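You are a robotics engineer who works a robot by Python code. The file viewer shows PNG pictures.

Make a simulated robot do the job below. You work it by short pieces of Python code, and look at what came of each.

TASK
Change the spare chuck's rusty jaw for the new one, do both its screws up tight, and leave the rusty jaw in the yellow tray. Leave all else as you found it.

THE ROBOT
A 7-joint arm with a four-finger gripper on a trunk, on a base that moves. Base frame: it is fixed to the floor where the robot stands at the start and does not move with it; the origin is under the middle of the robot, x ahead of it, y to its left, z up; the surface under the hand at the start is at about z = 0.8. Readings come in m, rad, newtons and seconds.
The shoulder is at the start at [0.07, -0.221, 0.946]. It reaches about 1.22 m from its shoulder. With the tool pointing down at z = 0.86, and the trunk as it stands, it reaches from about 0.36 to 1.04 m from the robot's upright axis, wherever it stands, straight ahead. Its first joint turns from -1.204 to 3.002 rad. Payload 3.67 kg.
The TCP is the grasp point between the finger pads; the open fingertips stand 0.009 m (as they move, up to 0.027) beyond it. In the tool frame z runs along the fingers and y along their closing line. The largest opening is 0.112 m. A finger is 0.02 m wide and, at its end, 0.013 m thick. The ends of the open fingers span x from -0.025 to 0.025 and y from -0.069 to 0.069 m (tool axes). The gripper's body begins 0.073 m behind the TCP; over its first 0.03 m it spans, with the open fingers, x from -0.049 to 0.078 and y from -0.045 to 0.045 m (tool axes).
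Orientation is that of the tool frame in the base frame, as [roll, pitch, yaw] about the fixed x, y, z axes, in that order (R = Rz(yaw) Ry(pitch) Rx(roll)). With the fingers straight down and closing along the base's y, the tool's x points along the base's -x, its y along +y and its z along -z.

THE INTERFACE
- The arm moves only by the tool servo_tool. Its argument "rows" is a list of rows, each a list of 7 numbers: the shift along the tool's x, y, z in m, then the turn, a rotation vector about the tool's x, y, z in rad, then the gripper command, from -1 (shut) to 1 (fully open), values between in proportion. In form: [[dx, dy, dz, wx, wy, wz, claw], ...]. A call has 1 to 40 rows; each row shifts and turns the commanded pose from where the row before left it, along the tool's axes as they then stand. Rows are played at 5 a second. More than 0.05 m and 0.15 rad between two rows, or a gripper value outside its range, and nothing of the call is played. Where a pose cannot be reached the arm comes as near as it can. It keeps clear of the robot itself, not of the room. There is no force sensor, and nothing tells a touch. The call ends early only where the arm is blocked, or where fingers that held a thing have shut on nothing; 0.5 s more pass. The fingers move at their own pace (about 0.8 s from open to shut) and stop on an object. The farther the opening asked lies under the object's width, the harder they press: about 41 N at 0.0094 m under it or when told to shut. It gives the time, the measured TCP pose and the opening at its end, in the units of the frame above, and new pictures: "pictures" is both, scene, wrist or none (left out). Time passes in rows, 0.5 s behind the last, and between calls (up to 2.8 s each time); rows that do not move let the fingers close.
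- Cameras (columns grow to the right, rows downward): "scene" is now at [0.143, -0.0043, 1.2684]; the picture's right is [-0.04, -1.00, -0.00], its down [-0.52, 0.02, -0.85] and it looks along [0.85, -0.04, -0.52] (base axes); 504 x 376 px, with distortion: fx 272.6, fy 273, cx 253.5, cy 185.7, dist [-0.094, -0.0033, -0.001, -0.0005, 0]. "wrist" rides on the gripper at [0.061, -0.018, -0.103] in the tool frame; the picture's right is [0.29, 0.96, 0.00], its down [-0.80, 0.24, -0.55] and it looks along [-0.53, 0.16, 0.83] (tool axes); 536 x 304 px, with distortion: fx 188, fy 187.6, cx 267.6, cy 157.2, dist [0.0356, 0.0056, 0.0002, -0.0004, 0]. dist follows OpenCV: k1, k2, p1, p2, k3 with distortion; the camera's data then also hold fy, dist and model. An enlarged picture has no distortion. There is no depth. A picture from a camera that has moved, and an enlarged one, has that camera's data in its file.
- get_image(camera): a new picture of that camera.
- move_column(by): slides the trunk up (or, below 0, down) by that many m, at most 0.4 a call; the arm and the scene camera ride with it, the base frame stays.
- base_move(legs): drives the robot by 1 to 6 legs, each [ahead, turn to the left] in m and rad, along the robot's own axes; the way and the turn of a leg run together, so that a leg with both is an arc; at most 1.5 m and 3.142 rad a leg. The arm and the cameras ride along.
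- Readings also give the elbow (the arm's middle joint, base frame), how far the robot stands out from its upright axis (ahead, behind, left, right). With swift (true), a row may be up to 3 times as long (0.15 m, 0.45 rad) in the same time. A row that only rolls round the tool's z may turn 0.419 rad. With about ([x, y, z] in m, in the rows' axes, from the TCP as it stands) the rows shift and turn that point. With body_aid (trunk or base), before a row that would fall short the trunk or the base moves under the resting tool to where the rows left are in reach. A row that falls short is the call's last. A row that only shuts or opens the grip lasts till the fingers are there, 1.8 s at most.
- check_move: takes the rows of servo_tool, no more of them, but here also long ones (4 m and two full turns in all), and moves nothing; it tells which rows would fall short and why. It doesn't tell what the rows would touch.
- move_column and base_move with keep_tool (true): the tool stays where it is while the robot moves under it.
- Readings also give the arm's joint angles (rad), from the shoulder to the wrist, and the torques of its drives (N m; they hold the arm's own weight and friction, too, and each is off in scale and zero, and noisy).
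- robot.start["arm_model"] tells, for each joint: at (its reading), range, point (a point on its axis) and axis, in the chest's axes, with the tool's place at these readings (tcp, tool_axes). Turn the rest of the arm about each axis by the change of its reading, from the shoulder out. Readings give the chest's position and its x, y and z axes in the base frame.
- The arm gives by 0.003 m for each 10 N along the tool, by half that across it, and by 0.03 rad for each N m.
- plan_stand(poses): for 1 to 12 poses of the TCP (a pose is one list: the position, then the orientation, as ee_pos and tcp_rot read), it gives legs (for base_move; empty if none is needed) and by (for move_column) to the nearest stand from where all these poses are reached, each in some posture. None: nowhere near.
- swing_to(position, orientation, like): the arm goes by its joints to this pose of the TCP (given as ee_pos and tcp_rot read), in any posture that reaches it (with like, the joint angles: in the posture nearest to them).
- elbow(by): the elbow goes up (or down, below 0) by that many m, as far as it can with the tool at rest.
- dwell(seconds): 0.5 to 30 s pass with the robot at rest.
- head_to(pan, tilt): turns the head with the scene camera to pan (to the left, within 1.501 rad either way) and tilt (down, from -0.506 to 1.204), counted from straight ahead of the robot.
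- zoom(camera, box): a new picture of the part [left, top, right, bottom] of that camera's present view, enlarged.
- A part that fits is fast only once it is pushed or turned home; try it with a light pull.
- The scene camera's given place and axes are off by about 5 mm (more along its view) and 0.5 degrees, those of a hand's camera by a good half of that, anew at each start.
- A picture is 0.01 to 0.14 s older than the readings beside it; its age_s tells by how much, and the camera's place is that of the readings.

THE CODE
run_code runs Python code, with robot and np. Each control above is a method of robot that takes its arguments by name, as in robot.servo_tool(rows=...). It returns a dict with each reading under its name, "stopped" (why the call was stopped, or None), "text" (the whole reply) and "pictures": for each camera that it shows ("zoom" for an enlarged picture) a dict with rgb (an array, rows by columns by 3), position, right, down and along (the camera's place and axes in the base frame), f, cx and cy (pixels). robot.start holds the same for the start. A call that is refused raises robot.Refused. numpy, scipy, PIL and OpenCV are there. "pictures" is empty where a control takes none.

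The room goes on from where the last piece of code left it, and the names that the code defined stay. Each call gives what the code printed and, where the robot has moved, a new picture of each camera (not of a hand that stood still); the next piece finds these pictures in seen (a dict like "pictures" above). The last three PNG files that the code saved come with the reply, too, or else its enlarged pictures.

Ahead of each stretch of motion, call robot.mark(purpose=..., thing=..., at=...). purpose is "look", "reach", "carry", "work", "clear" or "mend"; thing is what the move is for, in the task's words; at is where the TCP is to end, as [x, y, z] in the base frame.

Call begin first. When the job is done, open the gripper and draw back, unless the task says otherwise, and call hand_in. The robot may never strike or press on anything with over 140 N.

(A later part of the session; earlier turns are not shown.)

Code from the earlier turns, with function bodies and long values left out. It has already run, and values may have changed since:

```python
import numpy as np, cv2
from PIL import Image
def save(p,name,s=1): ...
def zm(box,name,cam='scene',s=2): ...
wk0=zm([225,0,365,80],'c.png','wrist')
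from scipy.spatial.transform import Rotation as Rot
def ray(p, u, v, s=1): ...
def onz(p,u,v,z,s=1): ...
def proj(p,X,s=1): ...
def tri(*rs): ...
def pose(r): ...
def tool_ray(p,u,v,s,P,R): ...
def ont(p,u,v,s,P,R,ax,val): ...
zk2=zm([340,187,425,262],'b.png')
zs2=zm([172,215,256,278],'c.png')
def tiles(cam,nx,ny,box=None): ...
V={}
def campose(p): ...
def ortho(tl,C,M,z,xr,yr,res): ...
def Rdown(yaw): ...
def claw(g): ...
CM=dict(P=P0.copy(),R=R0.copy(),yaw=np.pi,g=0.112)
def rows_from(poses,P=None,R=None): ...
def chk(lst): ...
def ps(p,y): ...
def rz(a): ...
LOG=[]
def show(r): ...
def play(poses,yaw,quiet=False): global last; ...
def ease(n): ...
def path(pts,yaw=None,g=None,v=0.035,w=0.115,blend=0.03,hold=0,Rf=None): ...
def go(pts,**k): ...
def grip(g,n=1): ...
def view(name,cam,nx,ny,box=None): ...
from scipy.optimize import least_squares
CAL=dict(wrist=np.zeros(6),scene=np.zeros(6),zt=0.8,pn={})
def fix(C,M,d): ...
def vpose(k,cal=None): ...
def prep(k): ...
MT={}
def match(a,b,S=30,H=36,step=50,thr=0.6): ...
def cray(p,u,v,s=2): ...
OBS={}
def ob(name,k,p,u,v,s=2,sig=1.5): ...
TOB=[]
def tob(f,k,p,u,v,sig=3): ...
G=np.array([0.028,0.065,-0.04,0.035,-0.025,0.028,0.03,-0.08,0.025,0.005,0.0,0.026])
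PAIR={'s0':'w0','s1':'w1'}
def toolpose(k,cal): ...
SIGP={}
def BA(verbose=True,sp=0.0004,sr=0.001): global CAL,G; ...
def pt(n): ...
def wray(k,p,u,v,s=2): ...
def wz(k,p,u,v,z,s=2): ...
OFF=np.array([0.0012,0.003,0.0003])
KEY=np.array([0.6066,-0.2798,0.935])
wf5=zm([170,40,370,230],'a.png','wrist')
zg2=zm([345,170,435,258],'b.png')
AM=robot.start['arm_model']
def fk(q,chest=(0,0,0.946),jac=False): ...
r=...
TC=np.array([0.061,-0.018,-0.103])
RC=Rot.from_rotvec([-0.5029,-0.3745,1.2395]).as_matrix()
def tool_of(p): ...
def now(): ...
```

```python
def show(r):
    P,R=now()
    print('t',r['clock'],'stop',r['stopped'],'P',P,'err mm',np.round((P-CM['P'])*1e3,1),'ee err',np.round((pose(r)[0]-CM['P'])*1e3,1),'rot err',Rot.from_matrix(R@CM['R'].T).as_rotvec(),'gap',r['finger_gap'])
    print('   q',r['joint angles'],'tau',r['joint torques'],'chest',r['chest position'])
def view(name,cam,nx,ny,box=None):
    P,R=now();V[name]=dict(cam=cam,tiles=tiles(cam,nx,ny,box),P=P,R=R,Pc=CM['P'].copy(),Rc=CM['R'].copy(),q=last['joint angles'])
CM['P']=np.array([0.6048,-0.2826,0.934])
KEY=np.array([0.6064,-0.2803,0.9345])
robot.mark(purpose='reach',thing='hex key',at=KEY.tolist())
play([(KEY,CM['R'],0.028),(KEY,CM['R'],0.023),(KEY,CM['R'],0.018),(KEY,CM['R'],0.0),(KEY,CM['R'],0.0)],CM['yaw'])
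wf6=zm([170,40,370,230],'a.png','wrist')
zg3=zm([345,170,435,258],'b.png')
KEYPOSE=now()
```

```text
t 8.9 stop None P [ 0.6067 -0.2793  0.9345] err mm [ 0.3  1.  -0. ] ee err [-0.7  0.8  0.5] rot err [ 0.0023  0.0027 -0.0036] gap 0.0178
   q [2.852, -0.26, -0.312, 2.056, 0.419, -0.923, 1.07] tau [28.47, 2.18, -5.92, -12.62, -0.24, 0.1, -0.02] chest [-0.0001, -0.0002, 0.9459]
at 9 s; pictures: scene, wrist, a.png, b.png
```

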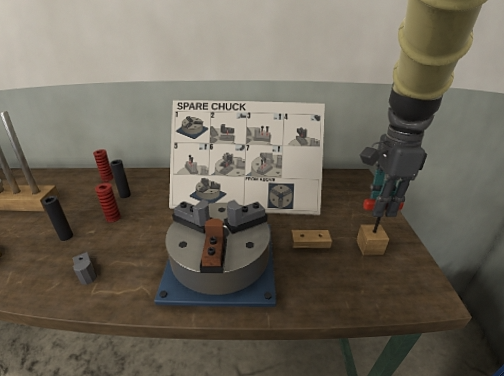

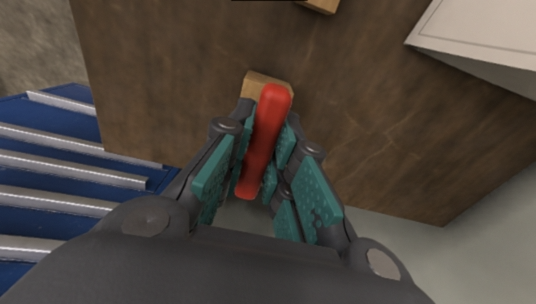

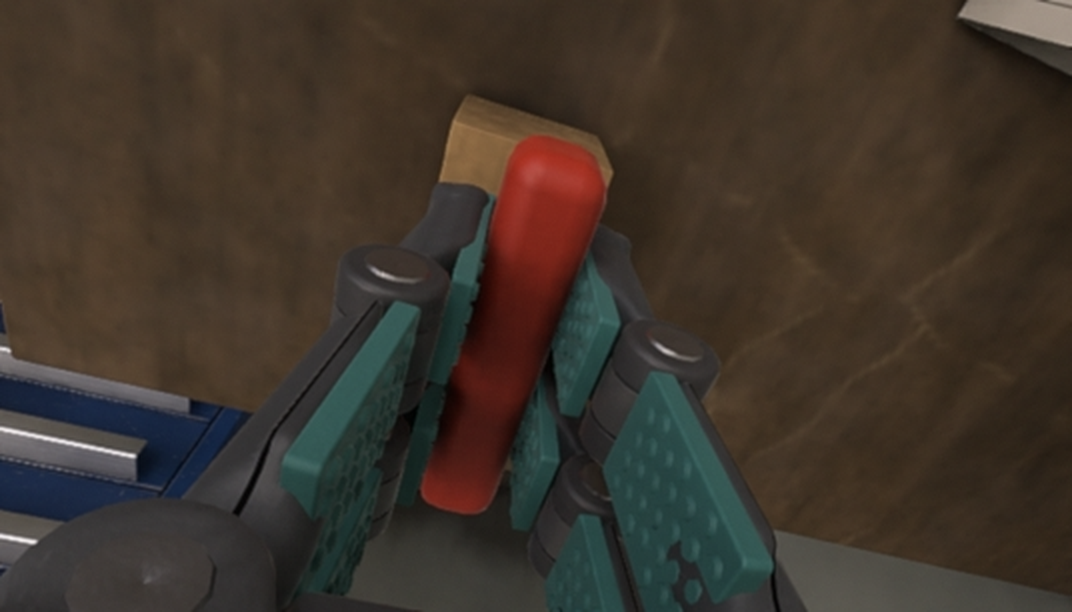

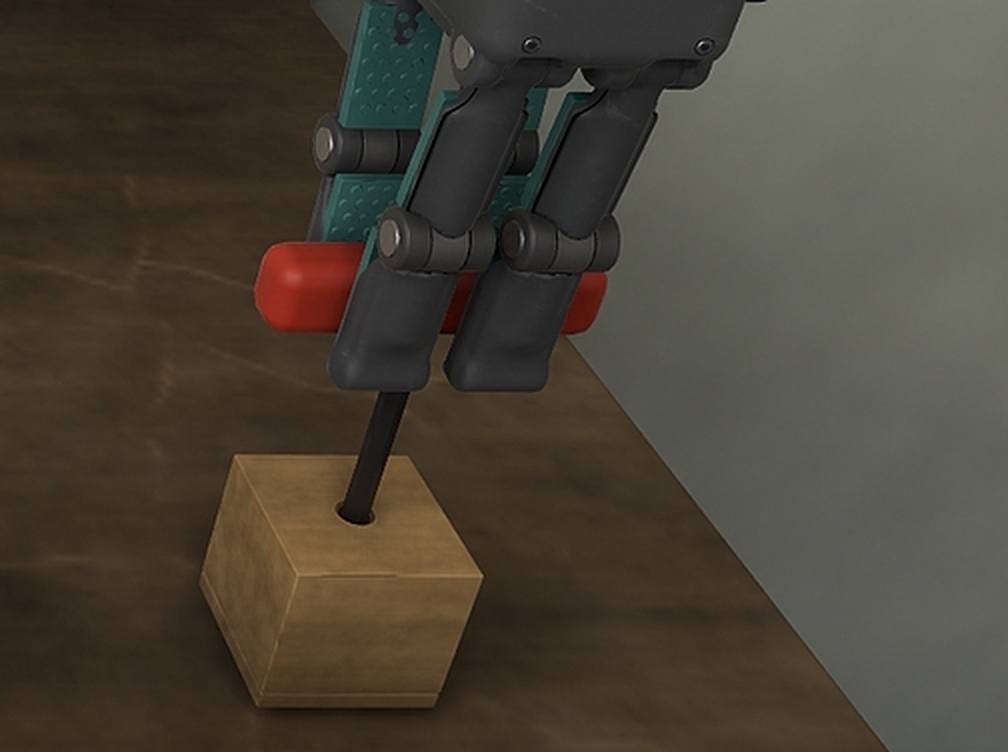

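```python
robot.mark(purpose='carry',thing='hex key',at=[0.479,0.069,1.065])
go([KEY+[0,0,0.085]],v=0.022)
def zat(X,cam='scene',w=84):
    p=robot.get_image(camera=cam)['pictures'][cam]
    C,M=fix(*campose(p),CAL[cam]);q=dict(p,position=C,right=M[:,0],down=M[:,1],along=M[:,2])
    u,v=proj(q,np.array(X,float))[0];H,W=p['rgb'].shape[:2];h=w*H/W
    l=int(np.clip(u-w/2,0,W-w));t=int(np.clip(v-h/2,0,H-h-1))
    return robot.zoom(camera=cam,box=[l,t,l+w,t+int(round(h))])['pictures']['zoom']
def cp(p,cam): return fix(*campose(p),CAL[cam])
def pj(p,X,CMp):
    c=(np.atleast_2d(X)-CMp[0])@CMp[1];return np.stack([c[:,0]/c[:,2]*p['f']+p['cx'],c[:,1]/c[:,2]*p['f']+p['cy']],1)
def gam(im,g=0.6): return (255*(np.clip(im,0,255)/255.)**g).astype(np.uint8)
def top(p,CMp,X,h=0.012,res=0.00005):
    return ortho([p],*CMp,X[2],(X[0]-h,X[0]+h-1e-9),(X[1]-h,X[1]+h-1e-9),res)[0]
P,R=now()
zt=zat(P+R@[0,0,0.115],w=60);save(zt,'a.png',2);print(zt['f']);TP=[(zt,P,R)]
zs=zat([0.491,0.069,0.924],w=36);print(zs['f'])
Image.fromarray(gam(zs['rgb'])).resize((1008,752),Image.LANCZOS).save('b.png')
SI=pt('SI')[0];SO=wz('s0',zs2,479,405,SI[2]);print(SI,SO)
Image.fromarray(gam(np.hstack([top(zs,cp(zs,'scene'),X) for X in (SO,SI)]))).save('c.png')
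```

```text
t 10.3 stop None P [ 0.6067 -0.2806  1.0205] err mm [ 0.3 -0.3  1. ] ee err [ 0.7  0.5 -0.5] rot err [ 0.0024  0.0016 -0.002 ] gap 0.0178
   q [2.951, -0.236, -0.305, 1.969, 0.319, -1.08, 1.152] tau [27.54, 2.83, -5.74, -14.76, 0.14, 0.07, 0.0] chest [-0.0001, -0.0004, 0.9456]
2109.8
3263.5
[0.502  0.0707 0.9237] [0.4761 0.0706 0.9237]
at 10 s; pictures: scene, wrist, a.png, b.png, c.png
```

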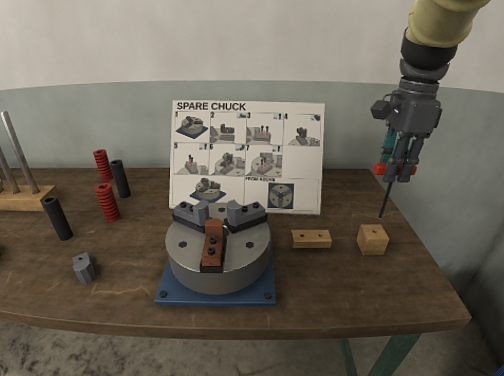

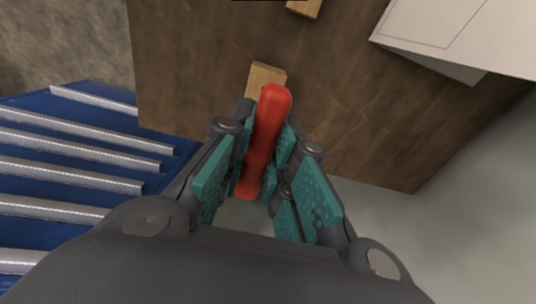

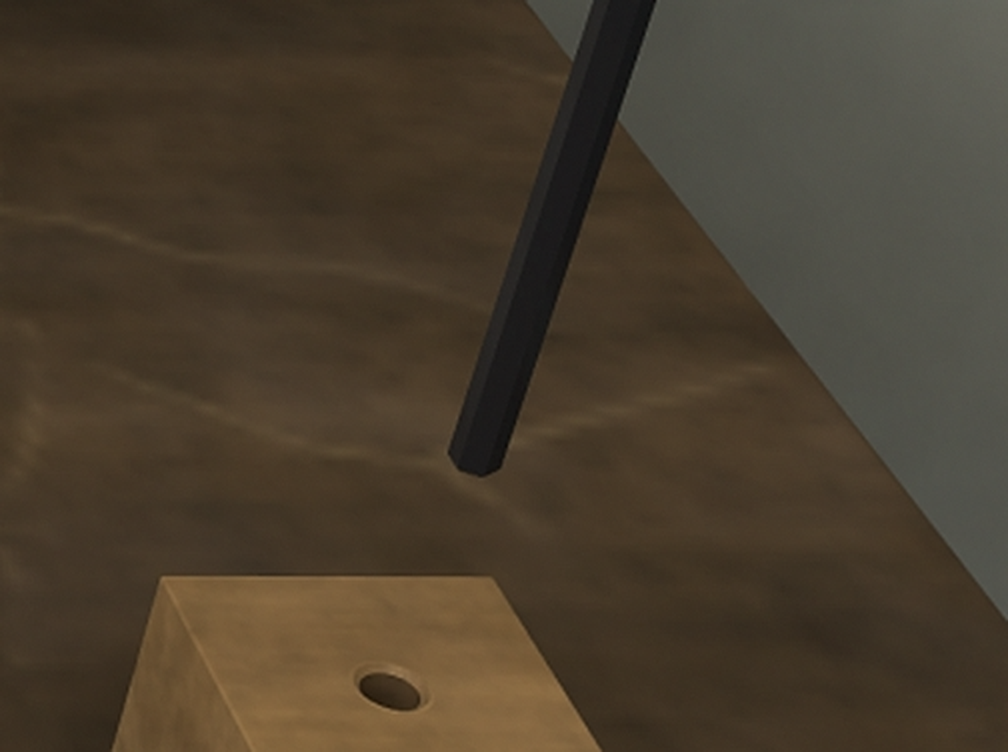

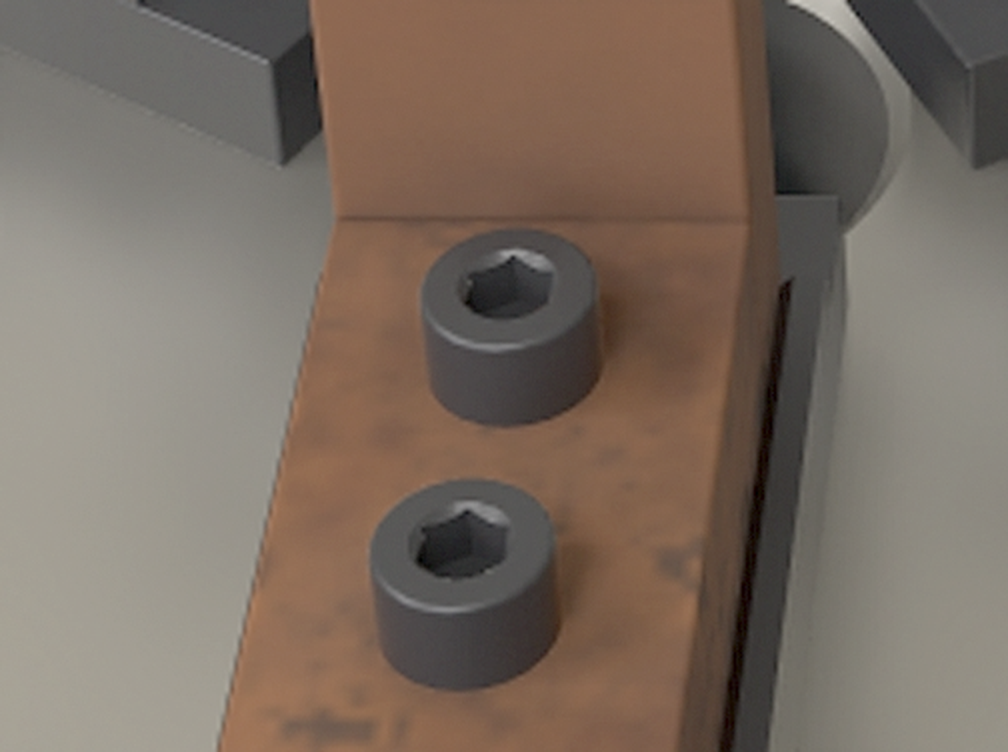

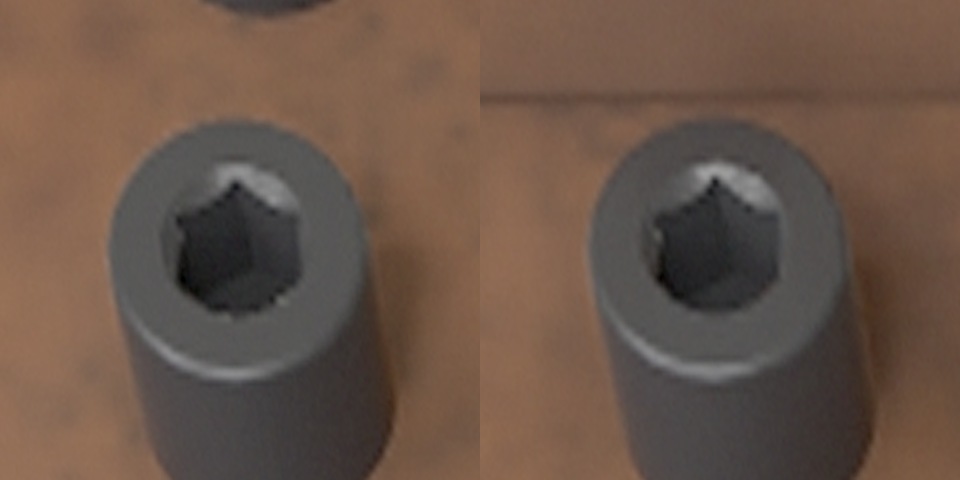

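```python
def gsave(p,name,s=2,g=0.6): Image.fromarray(gam(p['rgb'],g)).resize((int(p['rgb'].shape[1]*s),int(p['rgb'].shape[0]*s)),Image.LANCZOS).save(name)
def sray(p,u,v,s=2,cam='scene'):
    C,M=cp(p,cam);return C,M@cray(p,u,v,s)
X,d=tri(sray(zt,475,461),(P,R[:,2]));print(X,d,R.T@(X-P))
zt2=zat(X+[0,0,0.006],w=24);gsave(zt2,'a.png',2,0.45)
view('w3','wrist',4,2,(0,0,536,200))
V['s3']=dict(cam='scene',tiles=[zt],P=P,R=R);PAIR['s3']='w3'
ob('KBfl','s3',zt,161,576);ob('KBfr','s3',zt,493,577);ob('SI','s3',zs,510,286);ob('SO','s3',zs,463,541);ob('SO','s0',zs2,479,405);ob('KH','s3',zt,392,687)
print('key hole',wz('s3',zt,392,687,0.8481))
match('w0','w3',S=8);match('w1','w3',S=8);match('w2','w3',S=8)
wf7=zm([230,55,320,125],'b.png','wrist')
```

```text
[ 0.6064 -0.2808  0.8905] [0.0003921186912285558, 0.0003921186912285016] [-0.0003 -0.0002  0.13  ]
key hole [ 0.607  -0.2803  0.8481]
w0 w3 90 [ 1.6666 -0.1614] [0.2753 0.1958]
w1 w3 96 [ 1.6526 -0.1863] [0.5095 0.2197]
w2 w3 91 [ 1.5984 -0.1754] [0.5185 0.2344]
at 10 s; pictures: a.png, b.png
```

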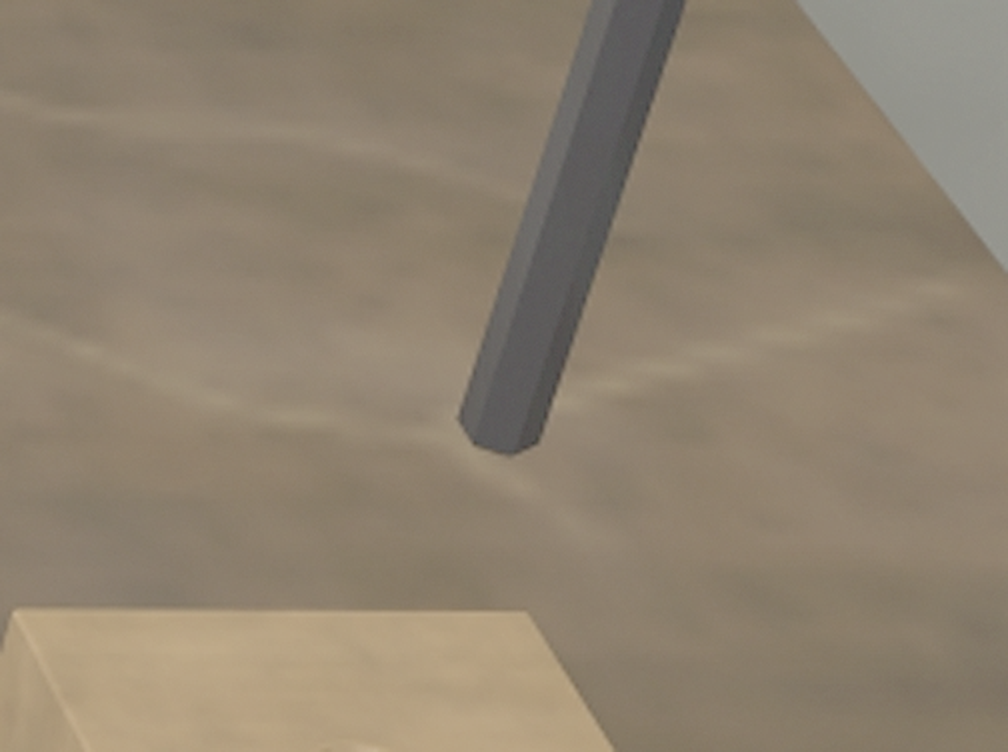

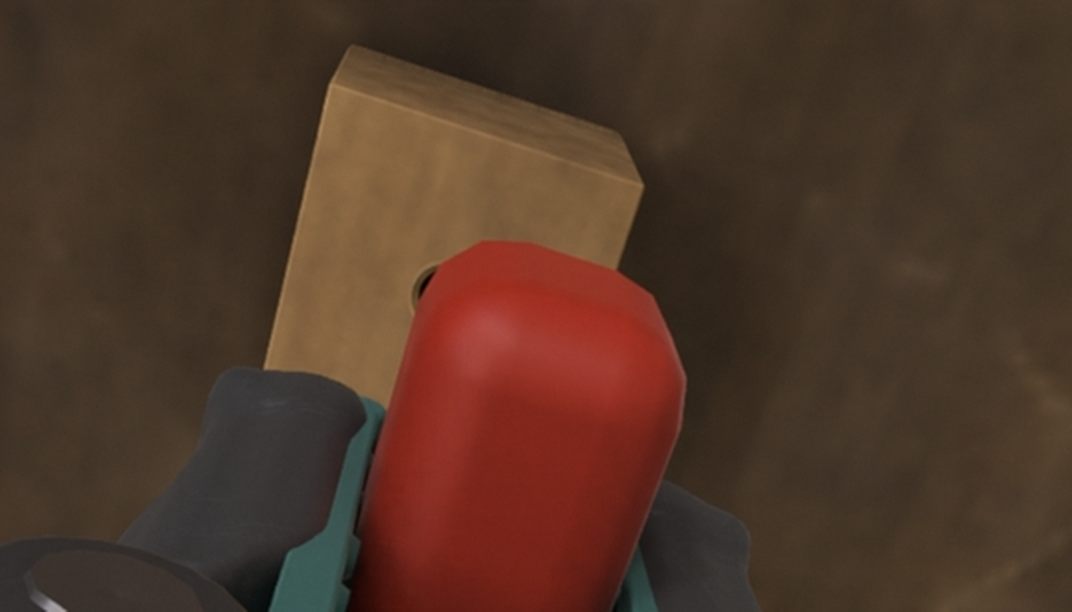

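```python
ob('KBnl','w3',wf7,330,85);ob('KBfl','w3',wf7,643,186)
BA(sp=0.0005,sr=0.002)
c=np.array([wz('s3',zt2,u,v,0.8905) for u,v in [(458,419),(474,445),(510,457),(540,443)]]);ctr=(c[0]+c[3])/2
print(ctr,np.linalg.norm(c-ctr,axis=1),np.degrees(np.arctan2((c-ctr)[:,1],(c-ctr)[:,0])))
D=np.radians
for x in (0.476,0.502):
  for y0,y1 in ((30,330),(45,375),(60,390),(90,400)):
    print(x,y0,y1,end=' ');chk([((x,0.07,1.075),D(y0)),((x,0.07,1.05),D(y0))]+[((x,0.07,1.05),D(y)) for y in np.linspace(y0,y1,4)[1:]])
```

```text
wrist [ 5.0201 -1.9764 -2.158   2.3427  3.3481 -5.0855] +- [0.266  0.2732 0.7253 1.0421 1.7036 2.16  ]
scene [ 0.1852  7.7694  4.4699 -6.3347  2.9613 -5.5088] +- [1.5773 0.9436 1.7548 1.3174 2.5561 1.9813]
zt 0.7987977509297622 0.001145752409492904 G [ 0.0265  0.0695 -0.04    0.038  -0.0228  0.0263  0.0282 -0.0774  0.0251
  0.0054  0.0008  0.0266]
s0 [-0.07  0.07  0.02 -0.54 -0.07  0.04]
s1 [-0.02 -0.    0.01  0.17  0.02  0.05]
s2 [-0.    0.02 -0.   -0.1   0.07  0.08]
s3 [ 0.09 -0.08 -0.06  0.3   0.11 -0.15]
w0 [-0.01 -0.04  0.31 -0.59  0.89  1.19]
w1 [ 0.78  0.52 -0.06  0.52 -0.57 -1.63]
w2 [-0.05 -0.59  0.63 -0.93  0.14  0.77]
w3 [-0.72  0.11 -0.85 -0.33 -0.49 -0.39]
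{'prior': 0.56, 'w0s0': 0.34, 'w1s0': 0.31, 'w0w1': 0.29, 'w1w2': 0.25, 'w0w2': 0.29, 'w2s0': 0.32, 'w0w3': 0.31, 'w1w3': 0.27, 'w2w3': 0.23, 'KBfl': 0.33, 'KBfr': 0.26, 'KBnl': 0.44, 'KBnr': 0.17, 'SI': 0.19, 'HR': 0.15, 'Nr': 0.71, 'Nl': 0.03, 'SO': 0.06, 'tool': 0.26}
[ 0.6065 -0.2813  0.8905] [0.0035 0.0037 0.0038 0.0035] [  60.6724  123.6403  172.3655 -119.3276]
0.476 30 330 would fall short: row 1, 2, 3, 4, 5 (row 1: the arm would meet the robot's body; short by 0.372 m and 1.03 rad; another posture of the arm reaches the last pose; with body_aid the robot looks for a place from which the rows are in reach)
0.476 45 375 would fall short: row 1, 2, 3, 4, 5 (row 1: the arm would meet the robot's body; short by 0.372 m and 0.768 rad; another posture of the arm reaches the last pose; with body_aid the robot looks for a place from which the rows are in reach)
0.476 60 390 would fall short: row 1, 2, 3, 4, 5 (row 1: the arm would meet the robot's body; short by 0.372 m and 0.506 rad; another posture of the arm reaches the last pose; with body_aid the robot looks for a place from which the rows are in reach)
0.476 90 400 would fall short: row 1, 2, 3, 4, 5 (row 1: the arm would meet the robot's body; short by 0.371 m and 0.0 rad; another posture of the arm reaches the last pose; with body_aid the robot looks for a place from which the rows are in reach)
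0.502 30 330 would fall short: row 1, 2, 3, 4, 5 (row 1: the arm would meet the robot's body; short by 0.364 m and 1.03 rad; another posture of the arm reaches the last pose; with body_aid the robot looks for a place from which the rows are in reach)
0.502 45 375 would fall short: row 1, 2, 3, 4, 5 (row 1: the arm would meet the robot's body; short by 0.364 m and 0.768 rad; another posture of the arm reaches the last pose; with body_aid the robot looks for a place from which the rows are in reach)
0.502 60 390 would fall short: row 1, 2, 3, 4, 5 (row 1: the arm would meet the robot's body; short by 0.363 m and 0.506 rad; another posture of the arm reaches the last pose; with body_aid the robot looks for a place from which the rows are in reach)
0.502 90 400 would fall short: row 1, 2, 3, 4, 5 (row 1: the arm would meet the robot's body; short by 0.363 m and 0.0 rad; another posture of the arm reaches the last pose; with body_aid the robot looks for a place from which the rows are in reach)
at 10 s; pictures: scene, wrist
```

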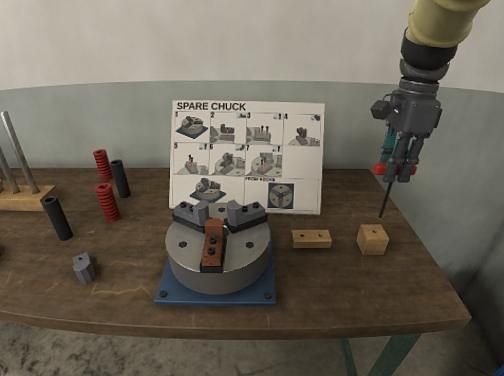

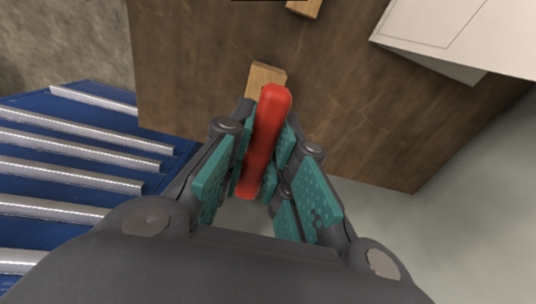

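```python
print(last['elbow'],last['trunk travel left (down, up)'])
def chk(lst):
    r=robot.check_move(rows=rows_from([(np.array(p),Rdown(y),CM['g']) for p,y in lst]));print(r['text'][:130])
for dz in (0.05,0.1,0.15,0.2):
  for y0,y1 in ((30,330),(90,390)):
    x=0.476
    print(dz,y0,y1,end=' ');chk([((0.6064,-0.2803,1.075-dz),np.pi/2),((x,0.07,1.075-dz),D(y0)),((x,0.07,1.05-dz),D(y0))]+[((x,0.07,1.05-dz),D(y)) for y in np.linspace(y0,y1,4)[1:]])
def ik(P,R,q0,fixq2,chest=0.946):
    def f(q):
        p,Rr=fk(q,(0,0,chest));return np.r_[p-P,0.3*Rot.from_matrix(Rr@R.T).as_rotvec(),0.1*(q[1]-fixq2)]
    s=least_squares(f,q0);return s.x,s.cost
for ch in (0.946,1.046,1.146):
  for q2 in (-0.3,-0.15,0,0.2,0.5):
    print(ch,q2,ik(np.array([0.476,0.07,1.05]),Rdown(np.pi/2),np.array(last['joint angles']),q2,ch)[0])
```

```text
[0.1986, -0.1114, 1.4394] [-0.394, 0.446]
0.05 30 330 would fall short: row 2, 3, 4, 5, 6 (row 2: the arm would meet the robot's body; short by 0.369 m and 1.03 rad; another posture of
0.05 90 390 would fall short: row 2, 3, 4, 5, 6 (row 2: the arm would meet the robot's body; short by 0.368 m and 0.0 rad; another posture of 
0.1 30 330 would fall short: row 2, 3, 4, 5, 6 (row 2: the arm would meet the robot's body; short by 0.339 m and 0.942 rad; another posture o
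0.1 90 390 would fall short: row 2, 3, 4, 5, 6 (row 2: the arm would meet the robot's body; short by 0.337 m and 0.0 rad; another posture of 
0.15 30 330 would fall short: row 2, 3, 4 (row 2: the arm would meet the robot's body; short by 0.303 m and 0.855 rad; another posture of the 
0.15 90 390 would fall short: row 2, 3, 4, 5, 6 (row 2: the arm would meet the robot's body; short by 0.273 m and 0.0 rad; another posture of 
0.2 30 330 would fall short: row 2, 3 (row 2: the arm would meet the robot's body; short by 0.21 m and 0.593 rad; another posture of the arm 
0.2 90 390 every row is in reach
0.946 -0.3 [ 3.2661 -0.3     0.4193  2.0159  0.3574 -1.1445  1.819 ]
0.946 -0.15 [ 3.1879 -0.15    0.5222  2.0159  0.1724 -1.097   2.0128]
0.946 0 [ 3.0889 -0.      0.6432  2.0159 -0.0355 -1.0837  2.2299]
0.946 0.2 [ 2.9024  0.2     0.858   2.0159 -0.3428 -1.1393  2.5513]
0.946 0.5 [ 2.2462  0.4447  1.5711  2.0183 -0.8954 -1.5661  3.144 ]
1.046 -0.3 [ 3.1579 -0.3     0.4804  2.1331  0.3483 -0.9115  1.8473]
1.046 -0.15 [ 3.0688 -0.15    0.5714  2.1331  0.1132 -0.8687  2.0805]
1.046 0 [ 2.9601  0.      0.6818  2.1331 -0.1488 -0.8723  2.3405]
1.046 0.2 [ 2.7614  0.2     0.8827  2.1331 -0.5108 -0.9713  2.6994]
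1.046 0.5 [ 2.0773  0.4464  1.5711  2.1353 -1.0673 -1.5107  3.2451]
1.146 -0.3 [ 2.9913 -0.3     0.5287  2.2109  0.2904 -0.6663  1.9169]
1.146 -0.15 [ 2.8927 -0.15    0.6125  2.2109 -0.0382 -0.642   2.2292]
1.146 0 [ 2.7752  0.      0.7168  2.2109 -0.3809 -0.685   2.5543]
1.146 0.2 [ 2.5635  0.2     0.9115  2.2109 -0.7824 -0.8586  2.928 ]
1.146 0.5 [ 1.8701  0.4399  1.5712  2.2132 -1.2773 -1.5081  3.3355]
at 10 s; pictures: scene, wrist
```

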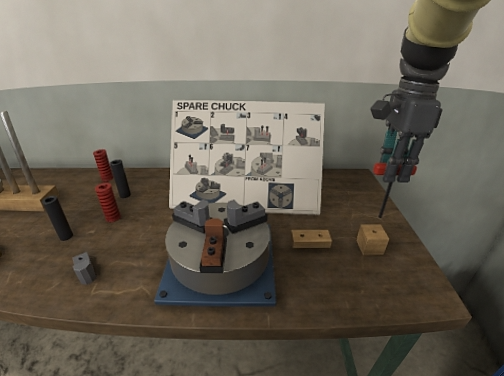

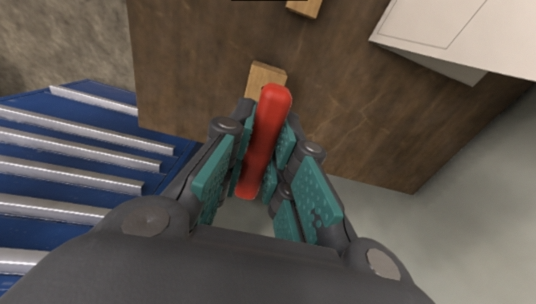

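```python
SO=wz('s3',zs,463,541,pt('SI')[0][2]);SI=pt('SI')[0];print(SO,SI)
q0=np.array(last['joint angles'])
tgt=np.array([SO[0],SO[1],1.085])
q1,c=ik(tgt,Rdown(np.pi/2),q0,0.27);print(q1,c)
for t in np.linspace(0,1,11):
    p,Rr=fk(q0+t*(q1-q0));print(round(t,1),p+Rr@[0,0,0.13],Rr[:,2])
print(ik(tgt-[0,0,0.035],Rdown(np.pi/2),q1,0.27)[0],ik(tgt-[0,0,0.15],Rdown(np.pi/2),q1,0.27)[0])
```

```text
[0.4763 0.0701 0.924 ] [0.5022 0.0701 0.924 ]
[ 2.8447  0.27    0.9598  1.9657 -0.4189 -1.2484  2.639 ] 2.0298736781210607e-21
0.0 [ 0.6053 -0.2789  0.8905] [-0.0017  0.0011 -1.    ]
0.1 [ 0.5936 -0.2344  0.8687] [-0.0774  0.0144 -0.9969]
0.2 [ 0.58   -0.1918  0.8543] [-0.1388  0.0154 -0.9902]
0.3 [ 0.5654 -0.1512  0.8468] [-0.1833  0.0071 -0.983 ]
0.4 [ 0.5507 -0.113   0.8456] [-0.2097 -0.0072 -0.9777]
0.5 [ 0.5364 -0.077   0.8504] [-0.2172 -0.0233 -0.9758]
0.6 [ 0.5228 -0.0433  0.8608] [-0.206  -0.0371 -0.9779]
0.7 [ 0.5102 -0.0117  0.8765] [-0.1768 -0.0448 -0.9832]
0.8 [0.4984 0.0178 0.8975] [-0.1313 -0.0428 -0.9904]
0.9 [0.4872 0.0451 0.9236] [-0.0715 -0.0284 -0.997 ]
1.0 [0.4763 0.0701 0.955 ] [-0.  0. -1.]
[ 2.8093  0.27    0.9612  2.0153 -0.4599 -1.1874  2.6742] [ 2.637   0.27    0.9844  2.1468 -0.6725 -1.0227  2.8534]
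at 10 s; pictures: none, as the robot has not moved
```

```python
for tg,q2 in (((0.57,-0.2,1.09),0.18),((0.55,-0.13,1.095),0.2)):
    q1,c=ik(np.array(tg),Rdown(np.pi/2),q0,q2);print(q1,c)
    for t in np.linspace(0,1,6):
        p,Rr=fk(q0+t*(q1-q0));print('  ',round(t,1),p+Rr@[0,0,0.13],Rr[:,2])
x=0.476
for y0 in (150,210,270):
    chk([((0.58,-0.1,1.05),D((90+y0)/2)),((x,0.07,1.075),D(y0)),((x,0.07,1.05),D(y0)),((x,0.07,1.05),D(280)),((x,0.07,1.05),D(390)),((x,0.07,1.06),D(240)),((x,0.07,1.06),D(90))])
```

```text
[ 3.1057  0.18    0.1817  1.957  -0.1977 -1.1884  1.8235] 1.3367942100068724e-18
   0.0 [ 0.6053 -0.2789  0.8905] [-0.0017  0.0011 -1.    ]
   0.2 [ 0.5927 -0.259   0.8933] [-0.0404  0.019  -0.999 ]
   0.4 [ 0.5828 -0.241   0.902 ] [-0.0616  0.0248 -0.9978]
   0.6 [ 0.5757 -0.2252  0.9162] [-0.0628  0.0211 -0.9978]
   0.8 [ 0.5715 -0.2116  0.9355] [-0.0425  0.0116 -0.999 ]
   1.0 [ 0.57 -0.2   0.96] [-0.  0. -1.]
[ 3.097   0.2     0.3463  1.9736 -0.2179 -1.202   1.9948] 6.929396543037577e-30
   0.0 [ 0.6053 -0.2789  0.8905] [-0.0017  0.0011 -1.    ]
   0.2 [ 0.5902 -0.2429  0.8882] [-0.0546  0.0245 -0.9982]
   0.4 [ 0.5768 -0.2098  0.8954] [-0.084   0.0304 -0.996 ]
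   0.6 [ 0.5656 -0.18    0.9109] [-0.086  0.024 -0.996]
   0.8 [ 0.5568 -0.1534  0.9342] [-0.0582  0.0115 -0.9982]
   1.0 [ 0.55  -0.13   0.965] [-0.  0. -1.]
would fall short: row 1, 2, 3, 4, 5, 6, 7 (row 1: the arm would meet the robot's body; short by 0.175 m and 0.506 rad; another pos
would fall short: row 1, 2, 3, 4, 5, 6, 7 (row 1: the arm would meet the robot's body; short by 0.174 m and 0.977 rad; another pos
would fall short: row 1, 2, 3, 4, 5, 6, 7 (row 1: the arm would meet the robot's body; short by 0.174 m and 1.484 rad; another pos
at 10 s; pictures: scene, wrist
```

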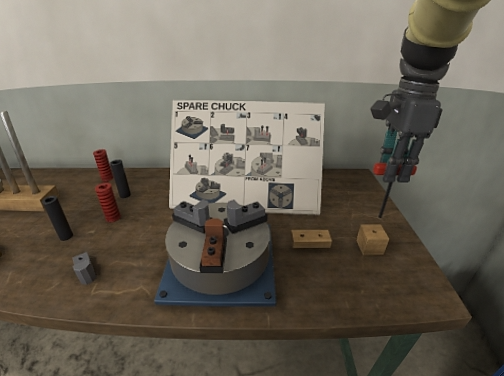

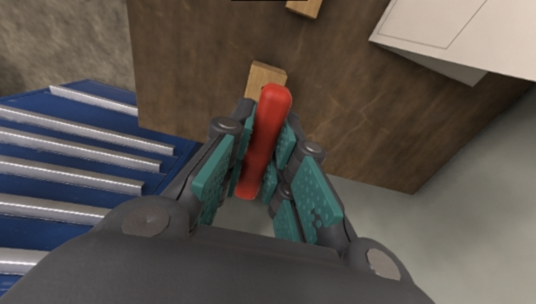

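```python
tgt=np.array([SO[0],SO[1],1.095])
q1,c=ik(tgt,Rdown(np.pi/2),q0,0.22,1.026);print(q1,c)
tips=[]
for t in np.linspace(0,1,11):
    p,Rr=fk(q0+t*(q1-q0),(0,0,1.026));tips.append(p+Rr@[0,0,0.13])
tips=np.array(tips);print(tips[3:])
assert tips[:,2].min()>0.905 and tips[8,2]>0.93
robot.mark(purpose='carry',thing='hex key',at=tgt.tolist())
r=robot.move_column(by=0.08);print(r['stopped'],r['ee_pos'],r['chest position'])
assert r['ee_pos'][2]>1.095
last=robot.swing_to(position=tgt.tolist(),orientation=[np.pi,0,np.pi/2],like=q1.tolist())
CM.update(P=tgt.copy(),R=Rdown(np.pi/2),yaw=np.pi/2);show(last);print(last['elbow'])
x=0.476
chk([((x,0.07,1.05),D(90)),((x,0.07,1.05),D(240)),((x,0.07,1.05),D(400)),((x,0.07,1.06),D(240)),((x,0.07,1.06),D(80))])
```

```text
[ 2.8347  0.22    0.8919  2.0606 -0.425  -1.0901  2.6291] 2.946004604022899e-16
[[ 0.5657 -0.1637  0.9123]
 [ 0.5515 -0.1275  0.9046]
 [ 0.5376 -0.0923  0.9022]
 [ 0.5243 -0.0581  0.9048]
 [ 0.5117 -0.0248  0.9125]
 [ 0.4996  0.0077  0.925 ]
 [ 0.488   0.0394  0.9425]
 [ 0.4763  0.0701  0.965 ]]
Traceback (most recent call last):
  File "code27", line 7, in <module>
    assert tips[:,2].min()>0.905 and tips[8,2]>0.93
           ^^^^^^^^^^^^^^^^^^^^^^^^^^^^^^^^^^^^^^^^
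AssertionError
at 10 s; pictures: none, as the robot has not moved
```

```python
tgt=np.array([SO[0],SO[1],1.10])
q1,c=ik(tgt,Rdown(np.pi/2),q0,0.2,1.026);print(q1,c)
robot.mark(purpose='carry',thing='hex key',at=tgt.tolist())
r=robot.move_column(by=0.08);print(r['stopped'],r['ee_pos'],r['chest position'])
CM['P']=CM['P']+[0,0,0.08]
assert r['ee_pos'][2]>1.095
last=robot.swing_to(position=tgt.tolist(),orientation=[np.pi,0,np.pi/2],like=q1.tolist())
CM.update(P=tgt.copy(),R=Rdown(np.pi/2),yaw=np.pi/2);show(last);print(last['elbow'])
x=0.476
chk([((x,0.07,1.05),D(90)),((x,0.07,1.05),D(240)),((x,0.07,1.05),D(400)),((x,0.07,1.06),D(240)),((x,0.07,1.06),D(80))])
```

```text
[ 2.8659  0.2     0.8642  2.0544 -0.3835 -1.0855  2.5875] 2.572798358058328e-17
None [0.6066, -0.2794, 1.0997] [-0.0002, -0.0005, 1.0261]
t 15.1 stop None P [0.4752 0.0683 1.1006] err mm [-1.1 -1.8  0.6] ee err [ 0.6 -0.3  0.2] rot err [ 0.002  -0.0037  0.0055] gap 0.0178
   q [2.873, 0.197, 0.859, 2.054, -0.375, -1.08, 2.574] tau [23.63, 5.28, 6.91, -14.16, 0.06, 0.11, -0.02] chest [-0.0003, -0.0005, 1.0266]
[0.2303, -0.2964, 1.5156]
every row is in reach
at 15 s; pictures: scene, wrist
```

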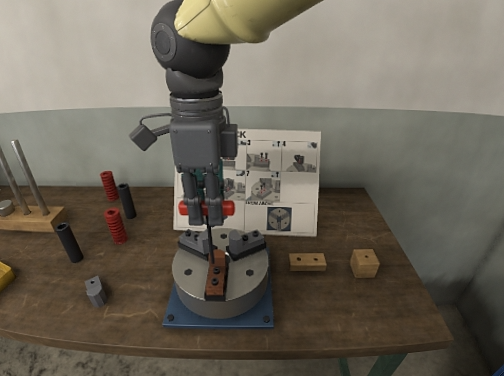

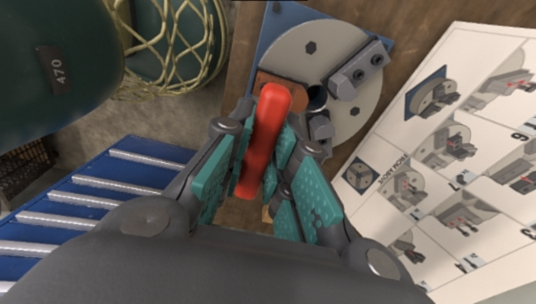

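```python
view('w4','wrist',3,2,(200,0,460,230))
view('s4','scene',6,3,(0,185,470,350));PAIR['s4']='w4'
match('s0','s4',S=8);match('w0','s4',S=8);match('w4','s4',S=10,H=26,step=30);match('w4','s0',S=10,H=26,step=30);match('w4','w0',S=10,H=26,step=30)
wa=zm([245,30,395,115],'a.png','wrist');gsave(wa,'a.png')
sa=zat([0.55,0.07,0.915],w=96);gsave(sa,'b.png')
P,R=now();sb=zat([0.48,0.07,0.947],w=44);gsave(sb,'c.png')
```

```text
s0 s4 355 [-0.1748  0.2313] [0.3977 0.1609]
w0 s4 140 [-0.6134  0.3029] [0.487  0.1844]
w4 s4 52 [-0.6048  3.8068] [0.2281 0.8691]
w4 s0 48 [-0.1679  3.4015] [0.2143 0.557 ]
w4 w0 19 [-0.09    1.5104] [0.3298 0.29  ]
at 15 s; pictures: a.png, b.png, c.png
```

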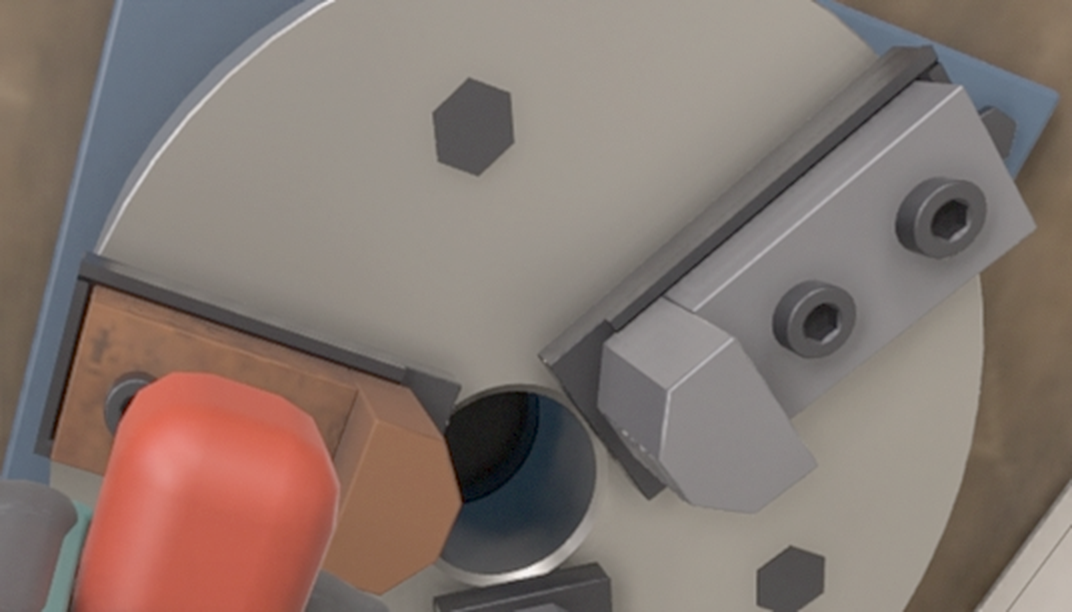

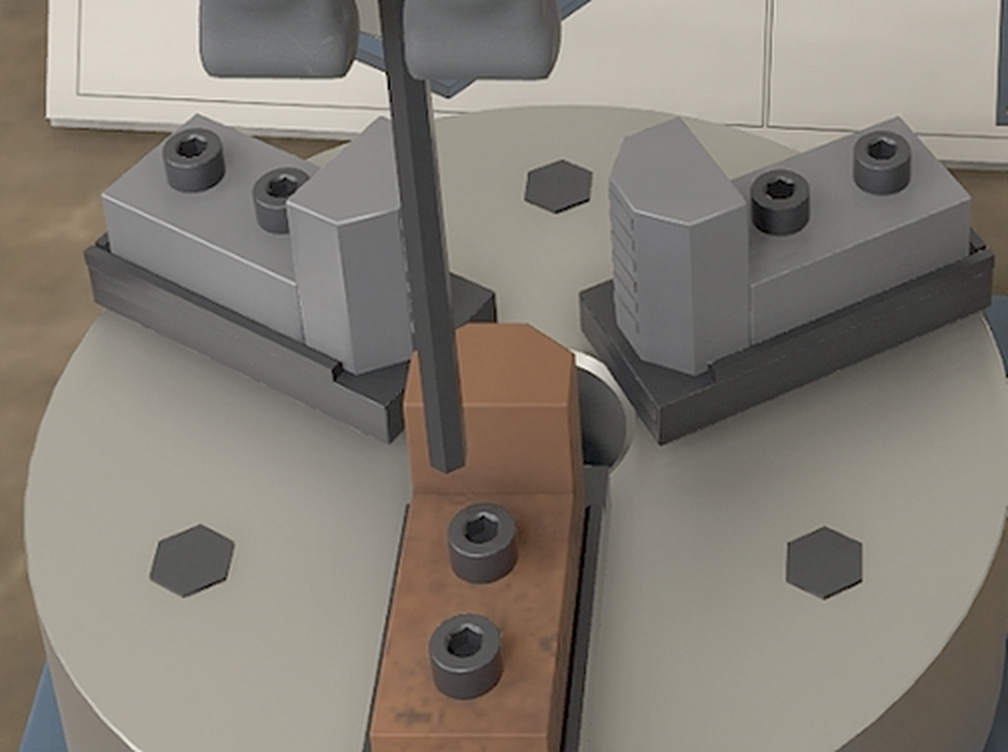

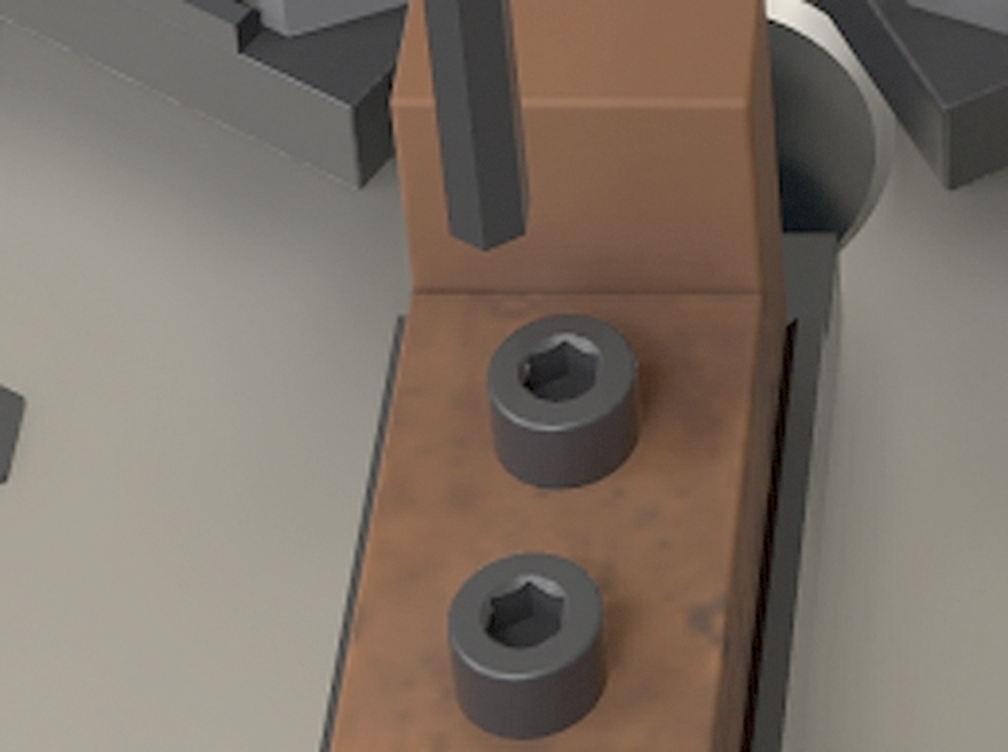

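```python
for n,l in dict(HL=[('w4',wa,473,126),('s4',sa,193,559),('s0',zs2,145,349)],HB=[('w4',wa,790,580),('s4',sa,559,185)],HR=[('s4',sa,825,561)],LI=[('w4',wa,822,321),('s4',sa,282,187)],LO=[('w4',wa,951,217),('s4',sa,191,147)],
  LT=[('w4',wa,960,86),('s4',sa,103,195)],LN1=[('w4',wa,734,339),('s4',sa,288,203)],LN2=[('w4',wa,668,390),('s4',sa,335,223)],Nl=[('w4',wa,379,420),('s4',sa,404,404)],Nr=[('s4',sa,568,405)],SI=[('s4',sb,562,368)],SO=[('s4',sb,526,612)]).items():
    for o in l: ob(n,*o)
G=np.r_[G[:12],0,0,0.13]
tob(lambda G:G[12:15],'s4',sb,490,216,2);tob(lambda G:G[12:15],'s3',zt2,499,431,2)
def BA(verbose=True,sp=0.0007,sr=0.002):
    global CAL,G
    ks=sorted({k for ab in MT for k in ab}|{k for o in OBS.values() for k in o}|{t[1] for t in TOB});n0=13+len(G)
    def un(x): return dict(wrist=x[:6],scene=x[6:12],zt=x[12],pn={k:x[n0+6*i:n0+6+6*i] for i,k in enumerate(ks)}),x[13:n0]
    def res(x,parts=False):
        cal,G=un(x);ps={k:vpose(k,cal) for k in ks};out={}
        out['prior']=np.r_[x[:3]/0.004,x[3:6]/0.008,x[6:9]/0.008,x[9:12]/0.012,np.concatenate([cal['pn'][k]/SIGP.get(k,np.array([sp]*3+[sr]*3)*(1 if k[0]=='w' else 0.5)) for k in ks])]
        for (a,b),m in MT.items():
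            X=[]
            for k,d in ((a,m[:,:3]),(b,m[:,3:6])):
                C,M=ps[k];d=d@M.T;X.append(C+d*((cal['zt']-C[2])/d[:,2])[:,None])
            e=(X[0]-X[1])[:,:2]/0.0003;n2=(e**2).sum(1,keepdims=True)+1e-12
            out[a+b]=(e*np.sqrt(np.log1p(n2)/n2)).ravel()
        for n,o in OBS.items():
            if len(o)<2: continue
            X,_=tri(*[(ps[k][0],ps[k][1]@d) for k,(d,s) in o.items()])
            out[n]=np.concatenate([((X-ps[k][0])/np.linalg.norm(X-ps[k][0])-ps[k][1]@d)/s for k,(d,s) in o.items()])
        e=[];tp={k:toolpose(k,cal) for k in {t[1] for t in TOB}}
        for f,k,d,s in TOB:
            P,R=tp[k];X=P+R@np.array(f(G));C,M=ps[k];u=M.T@(X-C);e.append((u/np.linalg.norm(u)-d)/s)
        out['tool']=np.concatenate(e)
        return out if parts else np.concatenate(list(out.values()))
    x0=np.r_[CAL['wrist'],CAL['scene'],CAL['zt'],G,np.concatenate([CAL['pn'].get(k,np.zeros(6)) for k in ks])]
    s=least_squares(res,x0,x_scale=1e-3,max_nfev=25)
    CAL,G=un(s.x);sd=np.sqrt(np.diag(np.linalg.pinv(s.jac.T@s.jac)))
    if verbose:
        print('wrist',CAL['wrist']*1e3,'+-',sd[:6]*1e3);print('scene',CAL['scene']*1e3,'+-',sd[6:12]*1e3);print('zt',CAL['zt'],sd[12],'G',G,sd[25:n0]*1e3)
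        for k in ks: print(k,np.round(CAL['pn'][k]*1e3,2))
        print({k:round(float(np.sqrt((v**2).mean())),2) for k,v in res(s.x,True).items()})
BA(False)
match('w4','s4',S=6,H=26,step=30);match('w4','s0',S=6,H=26,step=30);match('w4','w0',S=6,H=26,step=30)
BA()
for n in ('SI','SO','HL','HR','HB','LI','LO','Nl','Nr'): print(n,pt(n)[0])
P,R=toolpose('w4',CAL);print('tool',P,Rot.from_matrix(R@CM['R'].T).as_rotvec(),'tip',P+R@G[12:15])
```

```text
w4 s4 69 [0.0285 0.051 ] [0.1096 0.1554]
w4 s0 66 [-0.0008  0.0291] [0.1441 0.1512]
w4 w0 23 [ 0.0217 -0.0347] [0.0913 0.086 ]
wrist [ 4.9363 -1.9276 -1.9702  2.7428  4.0966 -6.3118] +- [0.2407 0.2653 0.8168 0.9216 1.2587 1.5245]
scene [ 1.5928  7.9641  5.021  -5.999   1.6016 -6.7931] +- [1.0154 0.766  1.0862 0.6114 1.5478 1.0752]
zt 0.79948557623444 0.0009428171259462447 G [ 0.0264  0.0694 -0.04    0.038  -0.0228  0.0262  0.0282 -0.0773  0.025
  0.0054  0.0008  0.0265 -0.0005  0.0002  0.1281] [0.4426 0.4711 0.8939]
s0 [-0.01 -0.01  0.12 -0.15  0.15 -0.02]
s1 [-0.02  0.01 -0.01  0.1   0.09  0.03]
s2 [-0.    0.02 -0.01  0.02  0.02  0.04]
s3 [ 0.16 -0.12 -0.07  0.27  0.03 -0.12]
s4 [-0.13  0.1  -0.04 -0.3  -0.25  0.09]
w0 [-0.15 -0.02  0.26 -0.46  0.68  1.45]
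w1 [ 0.75  0.46  0.14  0.12 -0.73 -1.38]
w2 [-0.08 -0.68  0.99 -1.25 -0.04  1.03]
w3 [-0.77  0.02 -0.69 -0.69 -0.73 -0.12]
w4 [ 0.24  0.23 -0.63  1.35  0.97 -0.21]
{'prior': 0.48, 'w0s0': 0.34, 'w1s0': 0.32, 'w0w1': 0.3, 'w1w2': 0.24, 'w0w2': 0.29, 'w2s0': 0.32, 'w0w3': 0.31, 'w1w3': 0.27, 'w2w3': 0.22, 's0s4': 0.35, 'w0s4': 0.4, 'w4s4': 0.37, 'w4s0': 0.39, 'w4w0': 0.28, 'KBfl': 0.32, 'KBfr': 0.32, 'KBnl': 0.45, 'KBnr': 0.21, 'SI': 0.35, 'HR': 0.21, 'Nr': 0.88, 'Nl': 0.58, 'SO': 0.27, 'HL': 0.21, 'HB': 0.24, 'LI': 0.12, 'LO': 0.16, 'LT': 0.2, 'LN1': 0.27, 'LN2': 0.3, 'tool': 0.26}
SI [0.5018 0.069  0.9245]
SO [0.4759 0.0689 0.9244]
HL [0.5272 0.1343 0.8851]
HR [0.5276 0.0044 0.8855]
HB [0.64   0.0701 0.8851]
LI [0.5964 0.1246 0.9237]
LO [0.6093 0.1473 0.9236]
Nl [0.5184 0.085  0.94  ]
Nr [0.5184 0.0533 0.9402]
tool [0.4755 0.0685 1.1   ] [ 0.0033 -0.0027  0.0053] tip [0.476  0.0684 0.9719]
at 15 s; pictures: none, as the robot has not moved
```

```python
SO=pt('SO')[0];SI=pt('SI')[0];TIP=G[12:15].copy()
def hexc(p,CMp,X):
    h=0.014;res=0.0001
    im,ok,xs,ys=ortho(p if isinstance(p,list) else [p],*CMp,X[2],(X[0]-h,X[0]+h),(X[1]-h,X[1]+h),res)
    g=cv2.GaussianBlur(im.mean(2),(0,0),1.5);n=g.shape[0]//2
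    yy,xx=np.mgrid[:g.shape[0],:g.shape[1]];rr=np.hypot(yy-n,xx-n)
    lo=np.median(g[rr<30]);hi=np.median(g[(rr>115)&(rr<135)])
    if hi<lo*1.35: return None
    nl,lab=cv2.connectedComponents((g<(lo+hi)/2).astype(np.uint8));m=lab==lab[n,n]
    A=m.sum()*res*res*1e6
    if lab[n,n]==0 or not(150<A<195) or not ok[m].all(): return None
    ev=np.linalg.eigvalsh(np.cov(np.stack([yy[m],xx[m]])))
    if ev[1]/ev[0]>1.15: return None
    return np.array([xs[0]-yy[m].mean()*res,ys[0]-xx[m].mean()*res,X[2]]),A
HEX={n:pt(n)[0] for n in ('HL','HR','HB')}
for k in ('w0','w4','s0','s4'):
    print(k,[(n,(lambda o:None if o is None else (np.round((o[0]-X)*1e3,2),round(o[1])))(hexc(V[k]['tiles'],vpose(k),X))) for n,X in HEX.items()])
robot.mark(purpose='reach',thing='outer screw of the rusty jaw',at=[0.4762,0.0706,1.048])
go([CM['P']+[-0.0001,0.0005,-0.0445]],v=0.015,hold=1)
```

```text
w0 [('HL', None), ('HR', None), ('HB', None)]
w4 [('HL', None), ('HR', None), ('HB', None)]
s0 [('HL', None), ('HR', None), ('HB', None)]
s4 [('HL', None), ('HR', None), ('HB', None)]
t 16.3 stop None P [0.4764 0.0682 1.0544] err mm [ 0.2 -2.4 -1.1] ee err [ 0.8 -1.8 -1.9] rot err [ 0.0022 -0.0025  0.0033] gap 0.0178
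   q [2.841, 0.168, 0.834, 2.108, -0.401, -0.983, 2.592] tau [24.33, 5.52, 7.19, -13.01, 0.17, 0.0, 0.03] chest [-0.0003, -0.0005, 1.0266]
at 16 s; pictures: scene, wrist
```

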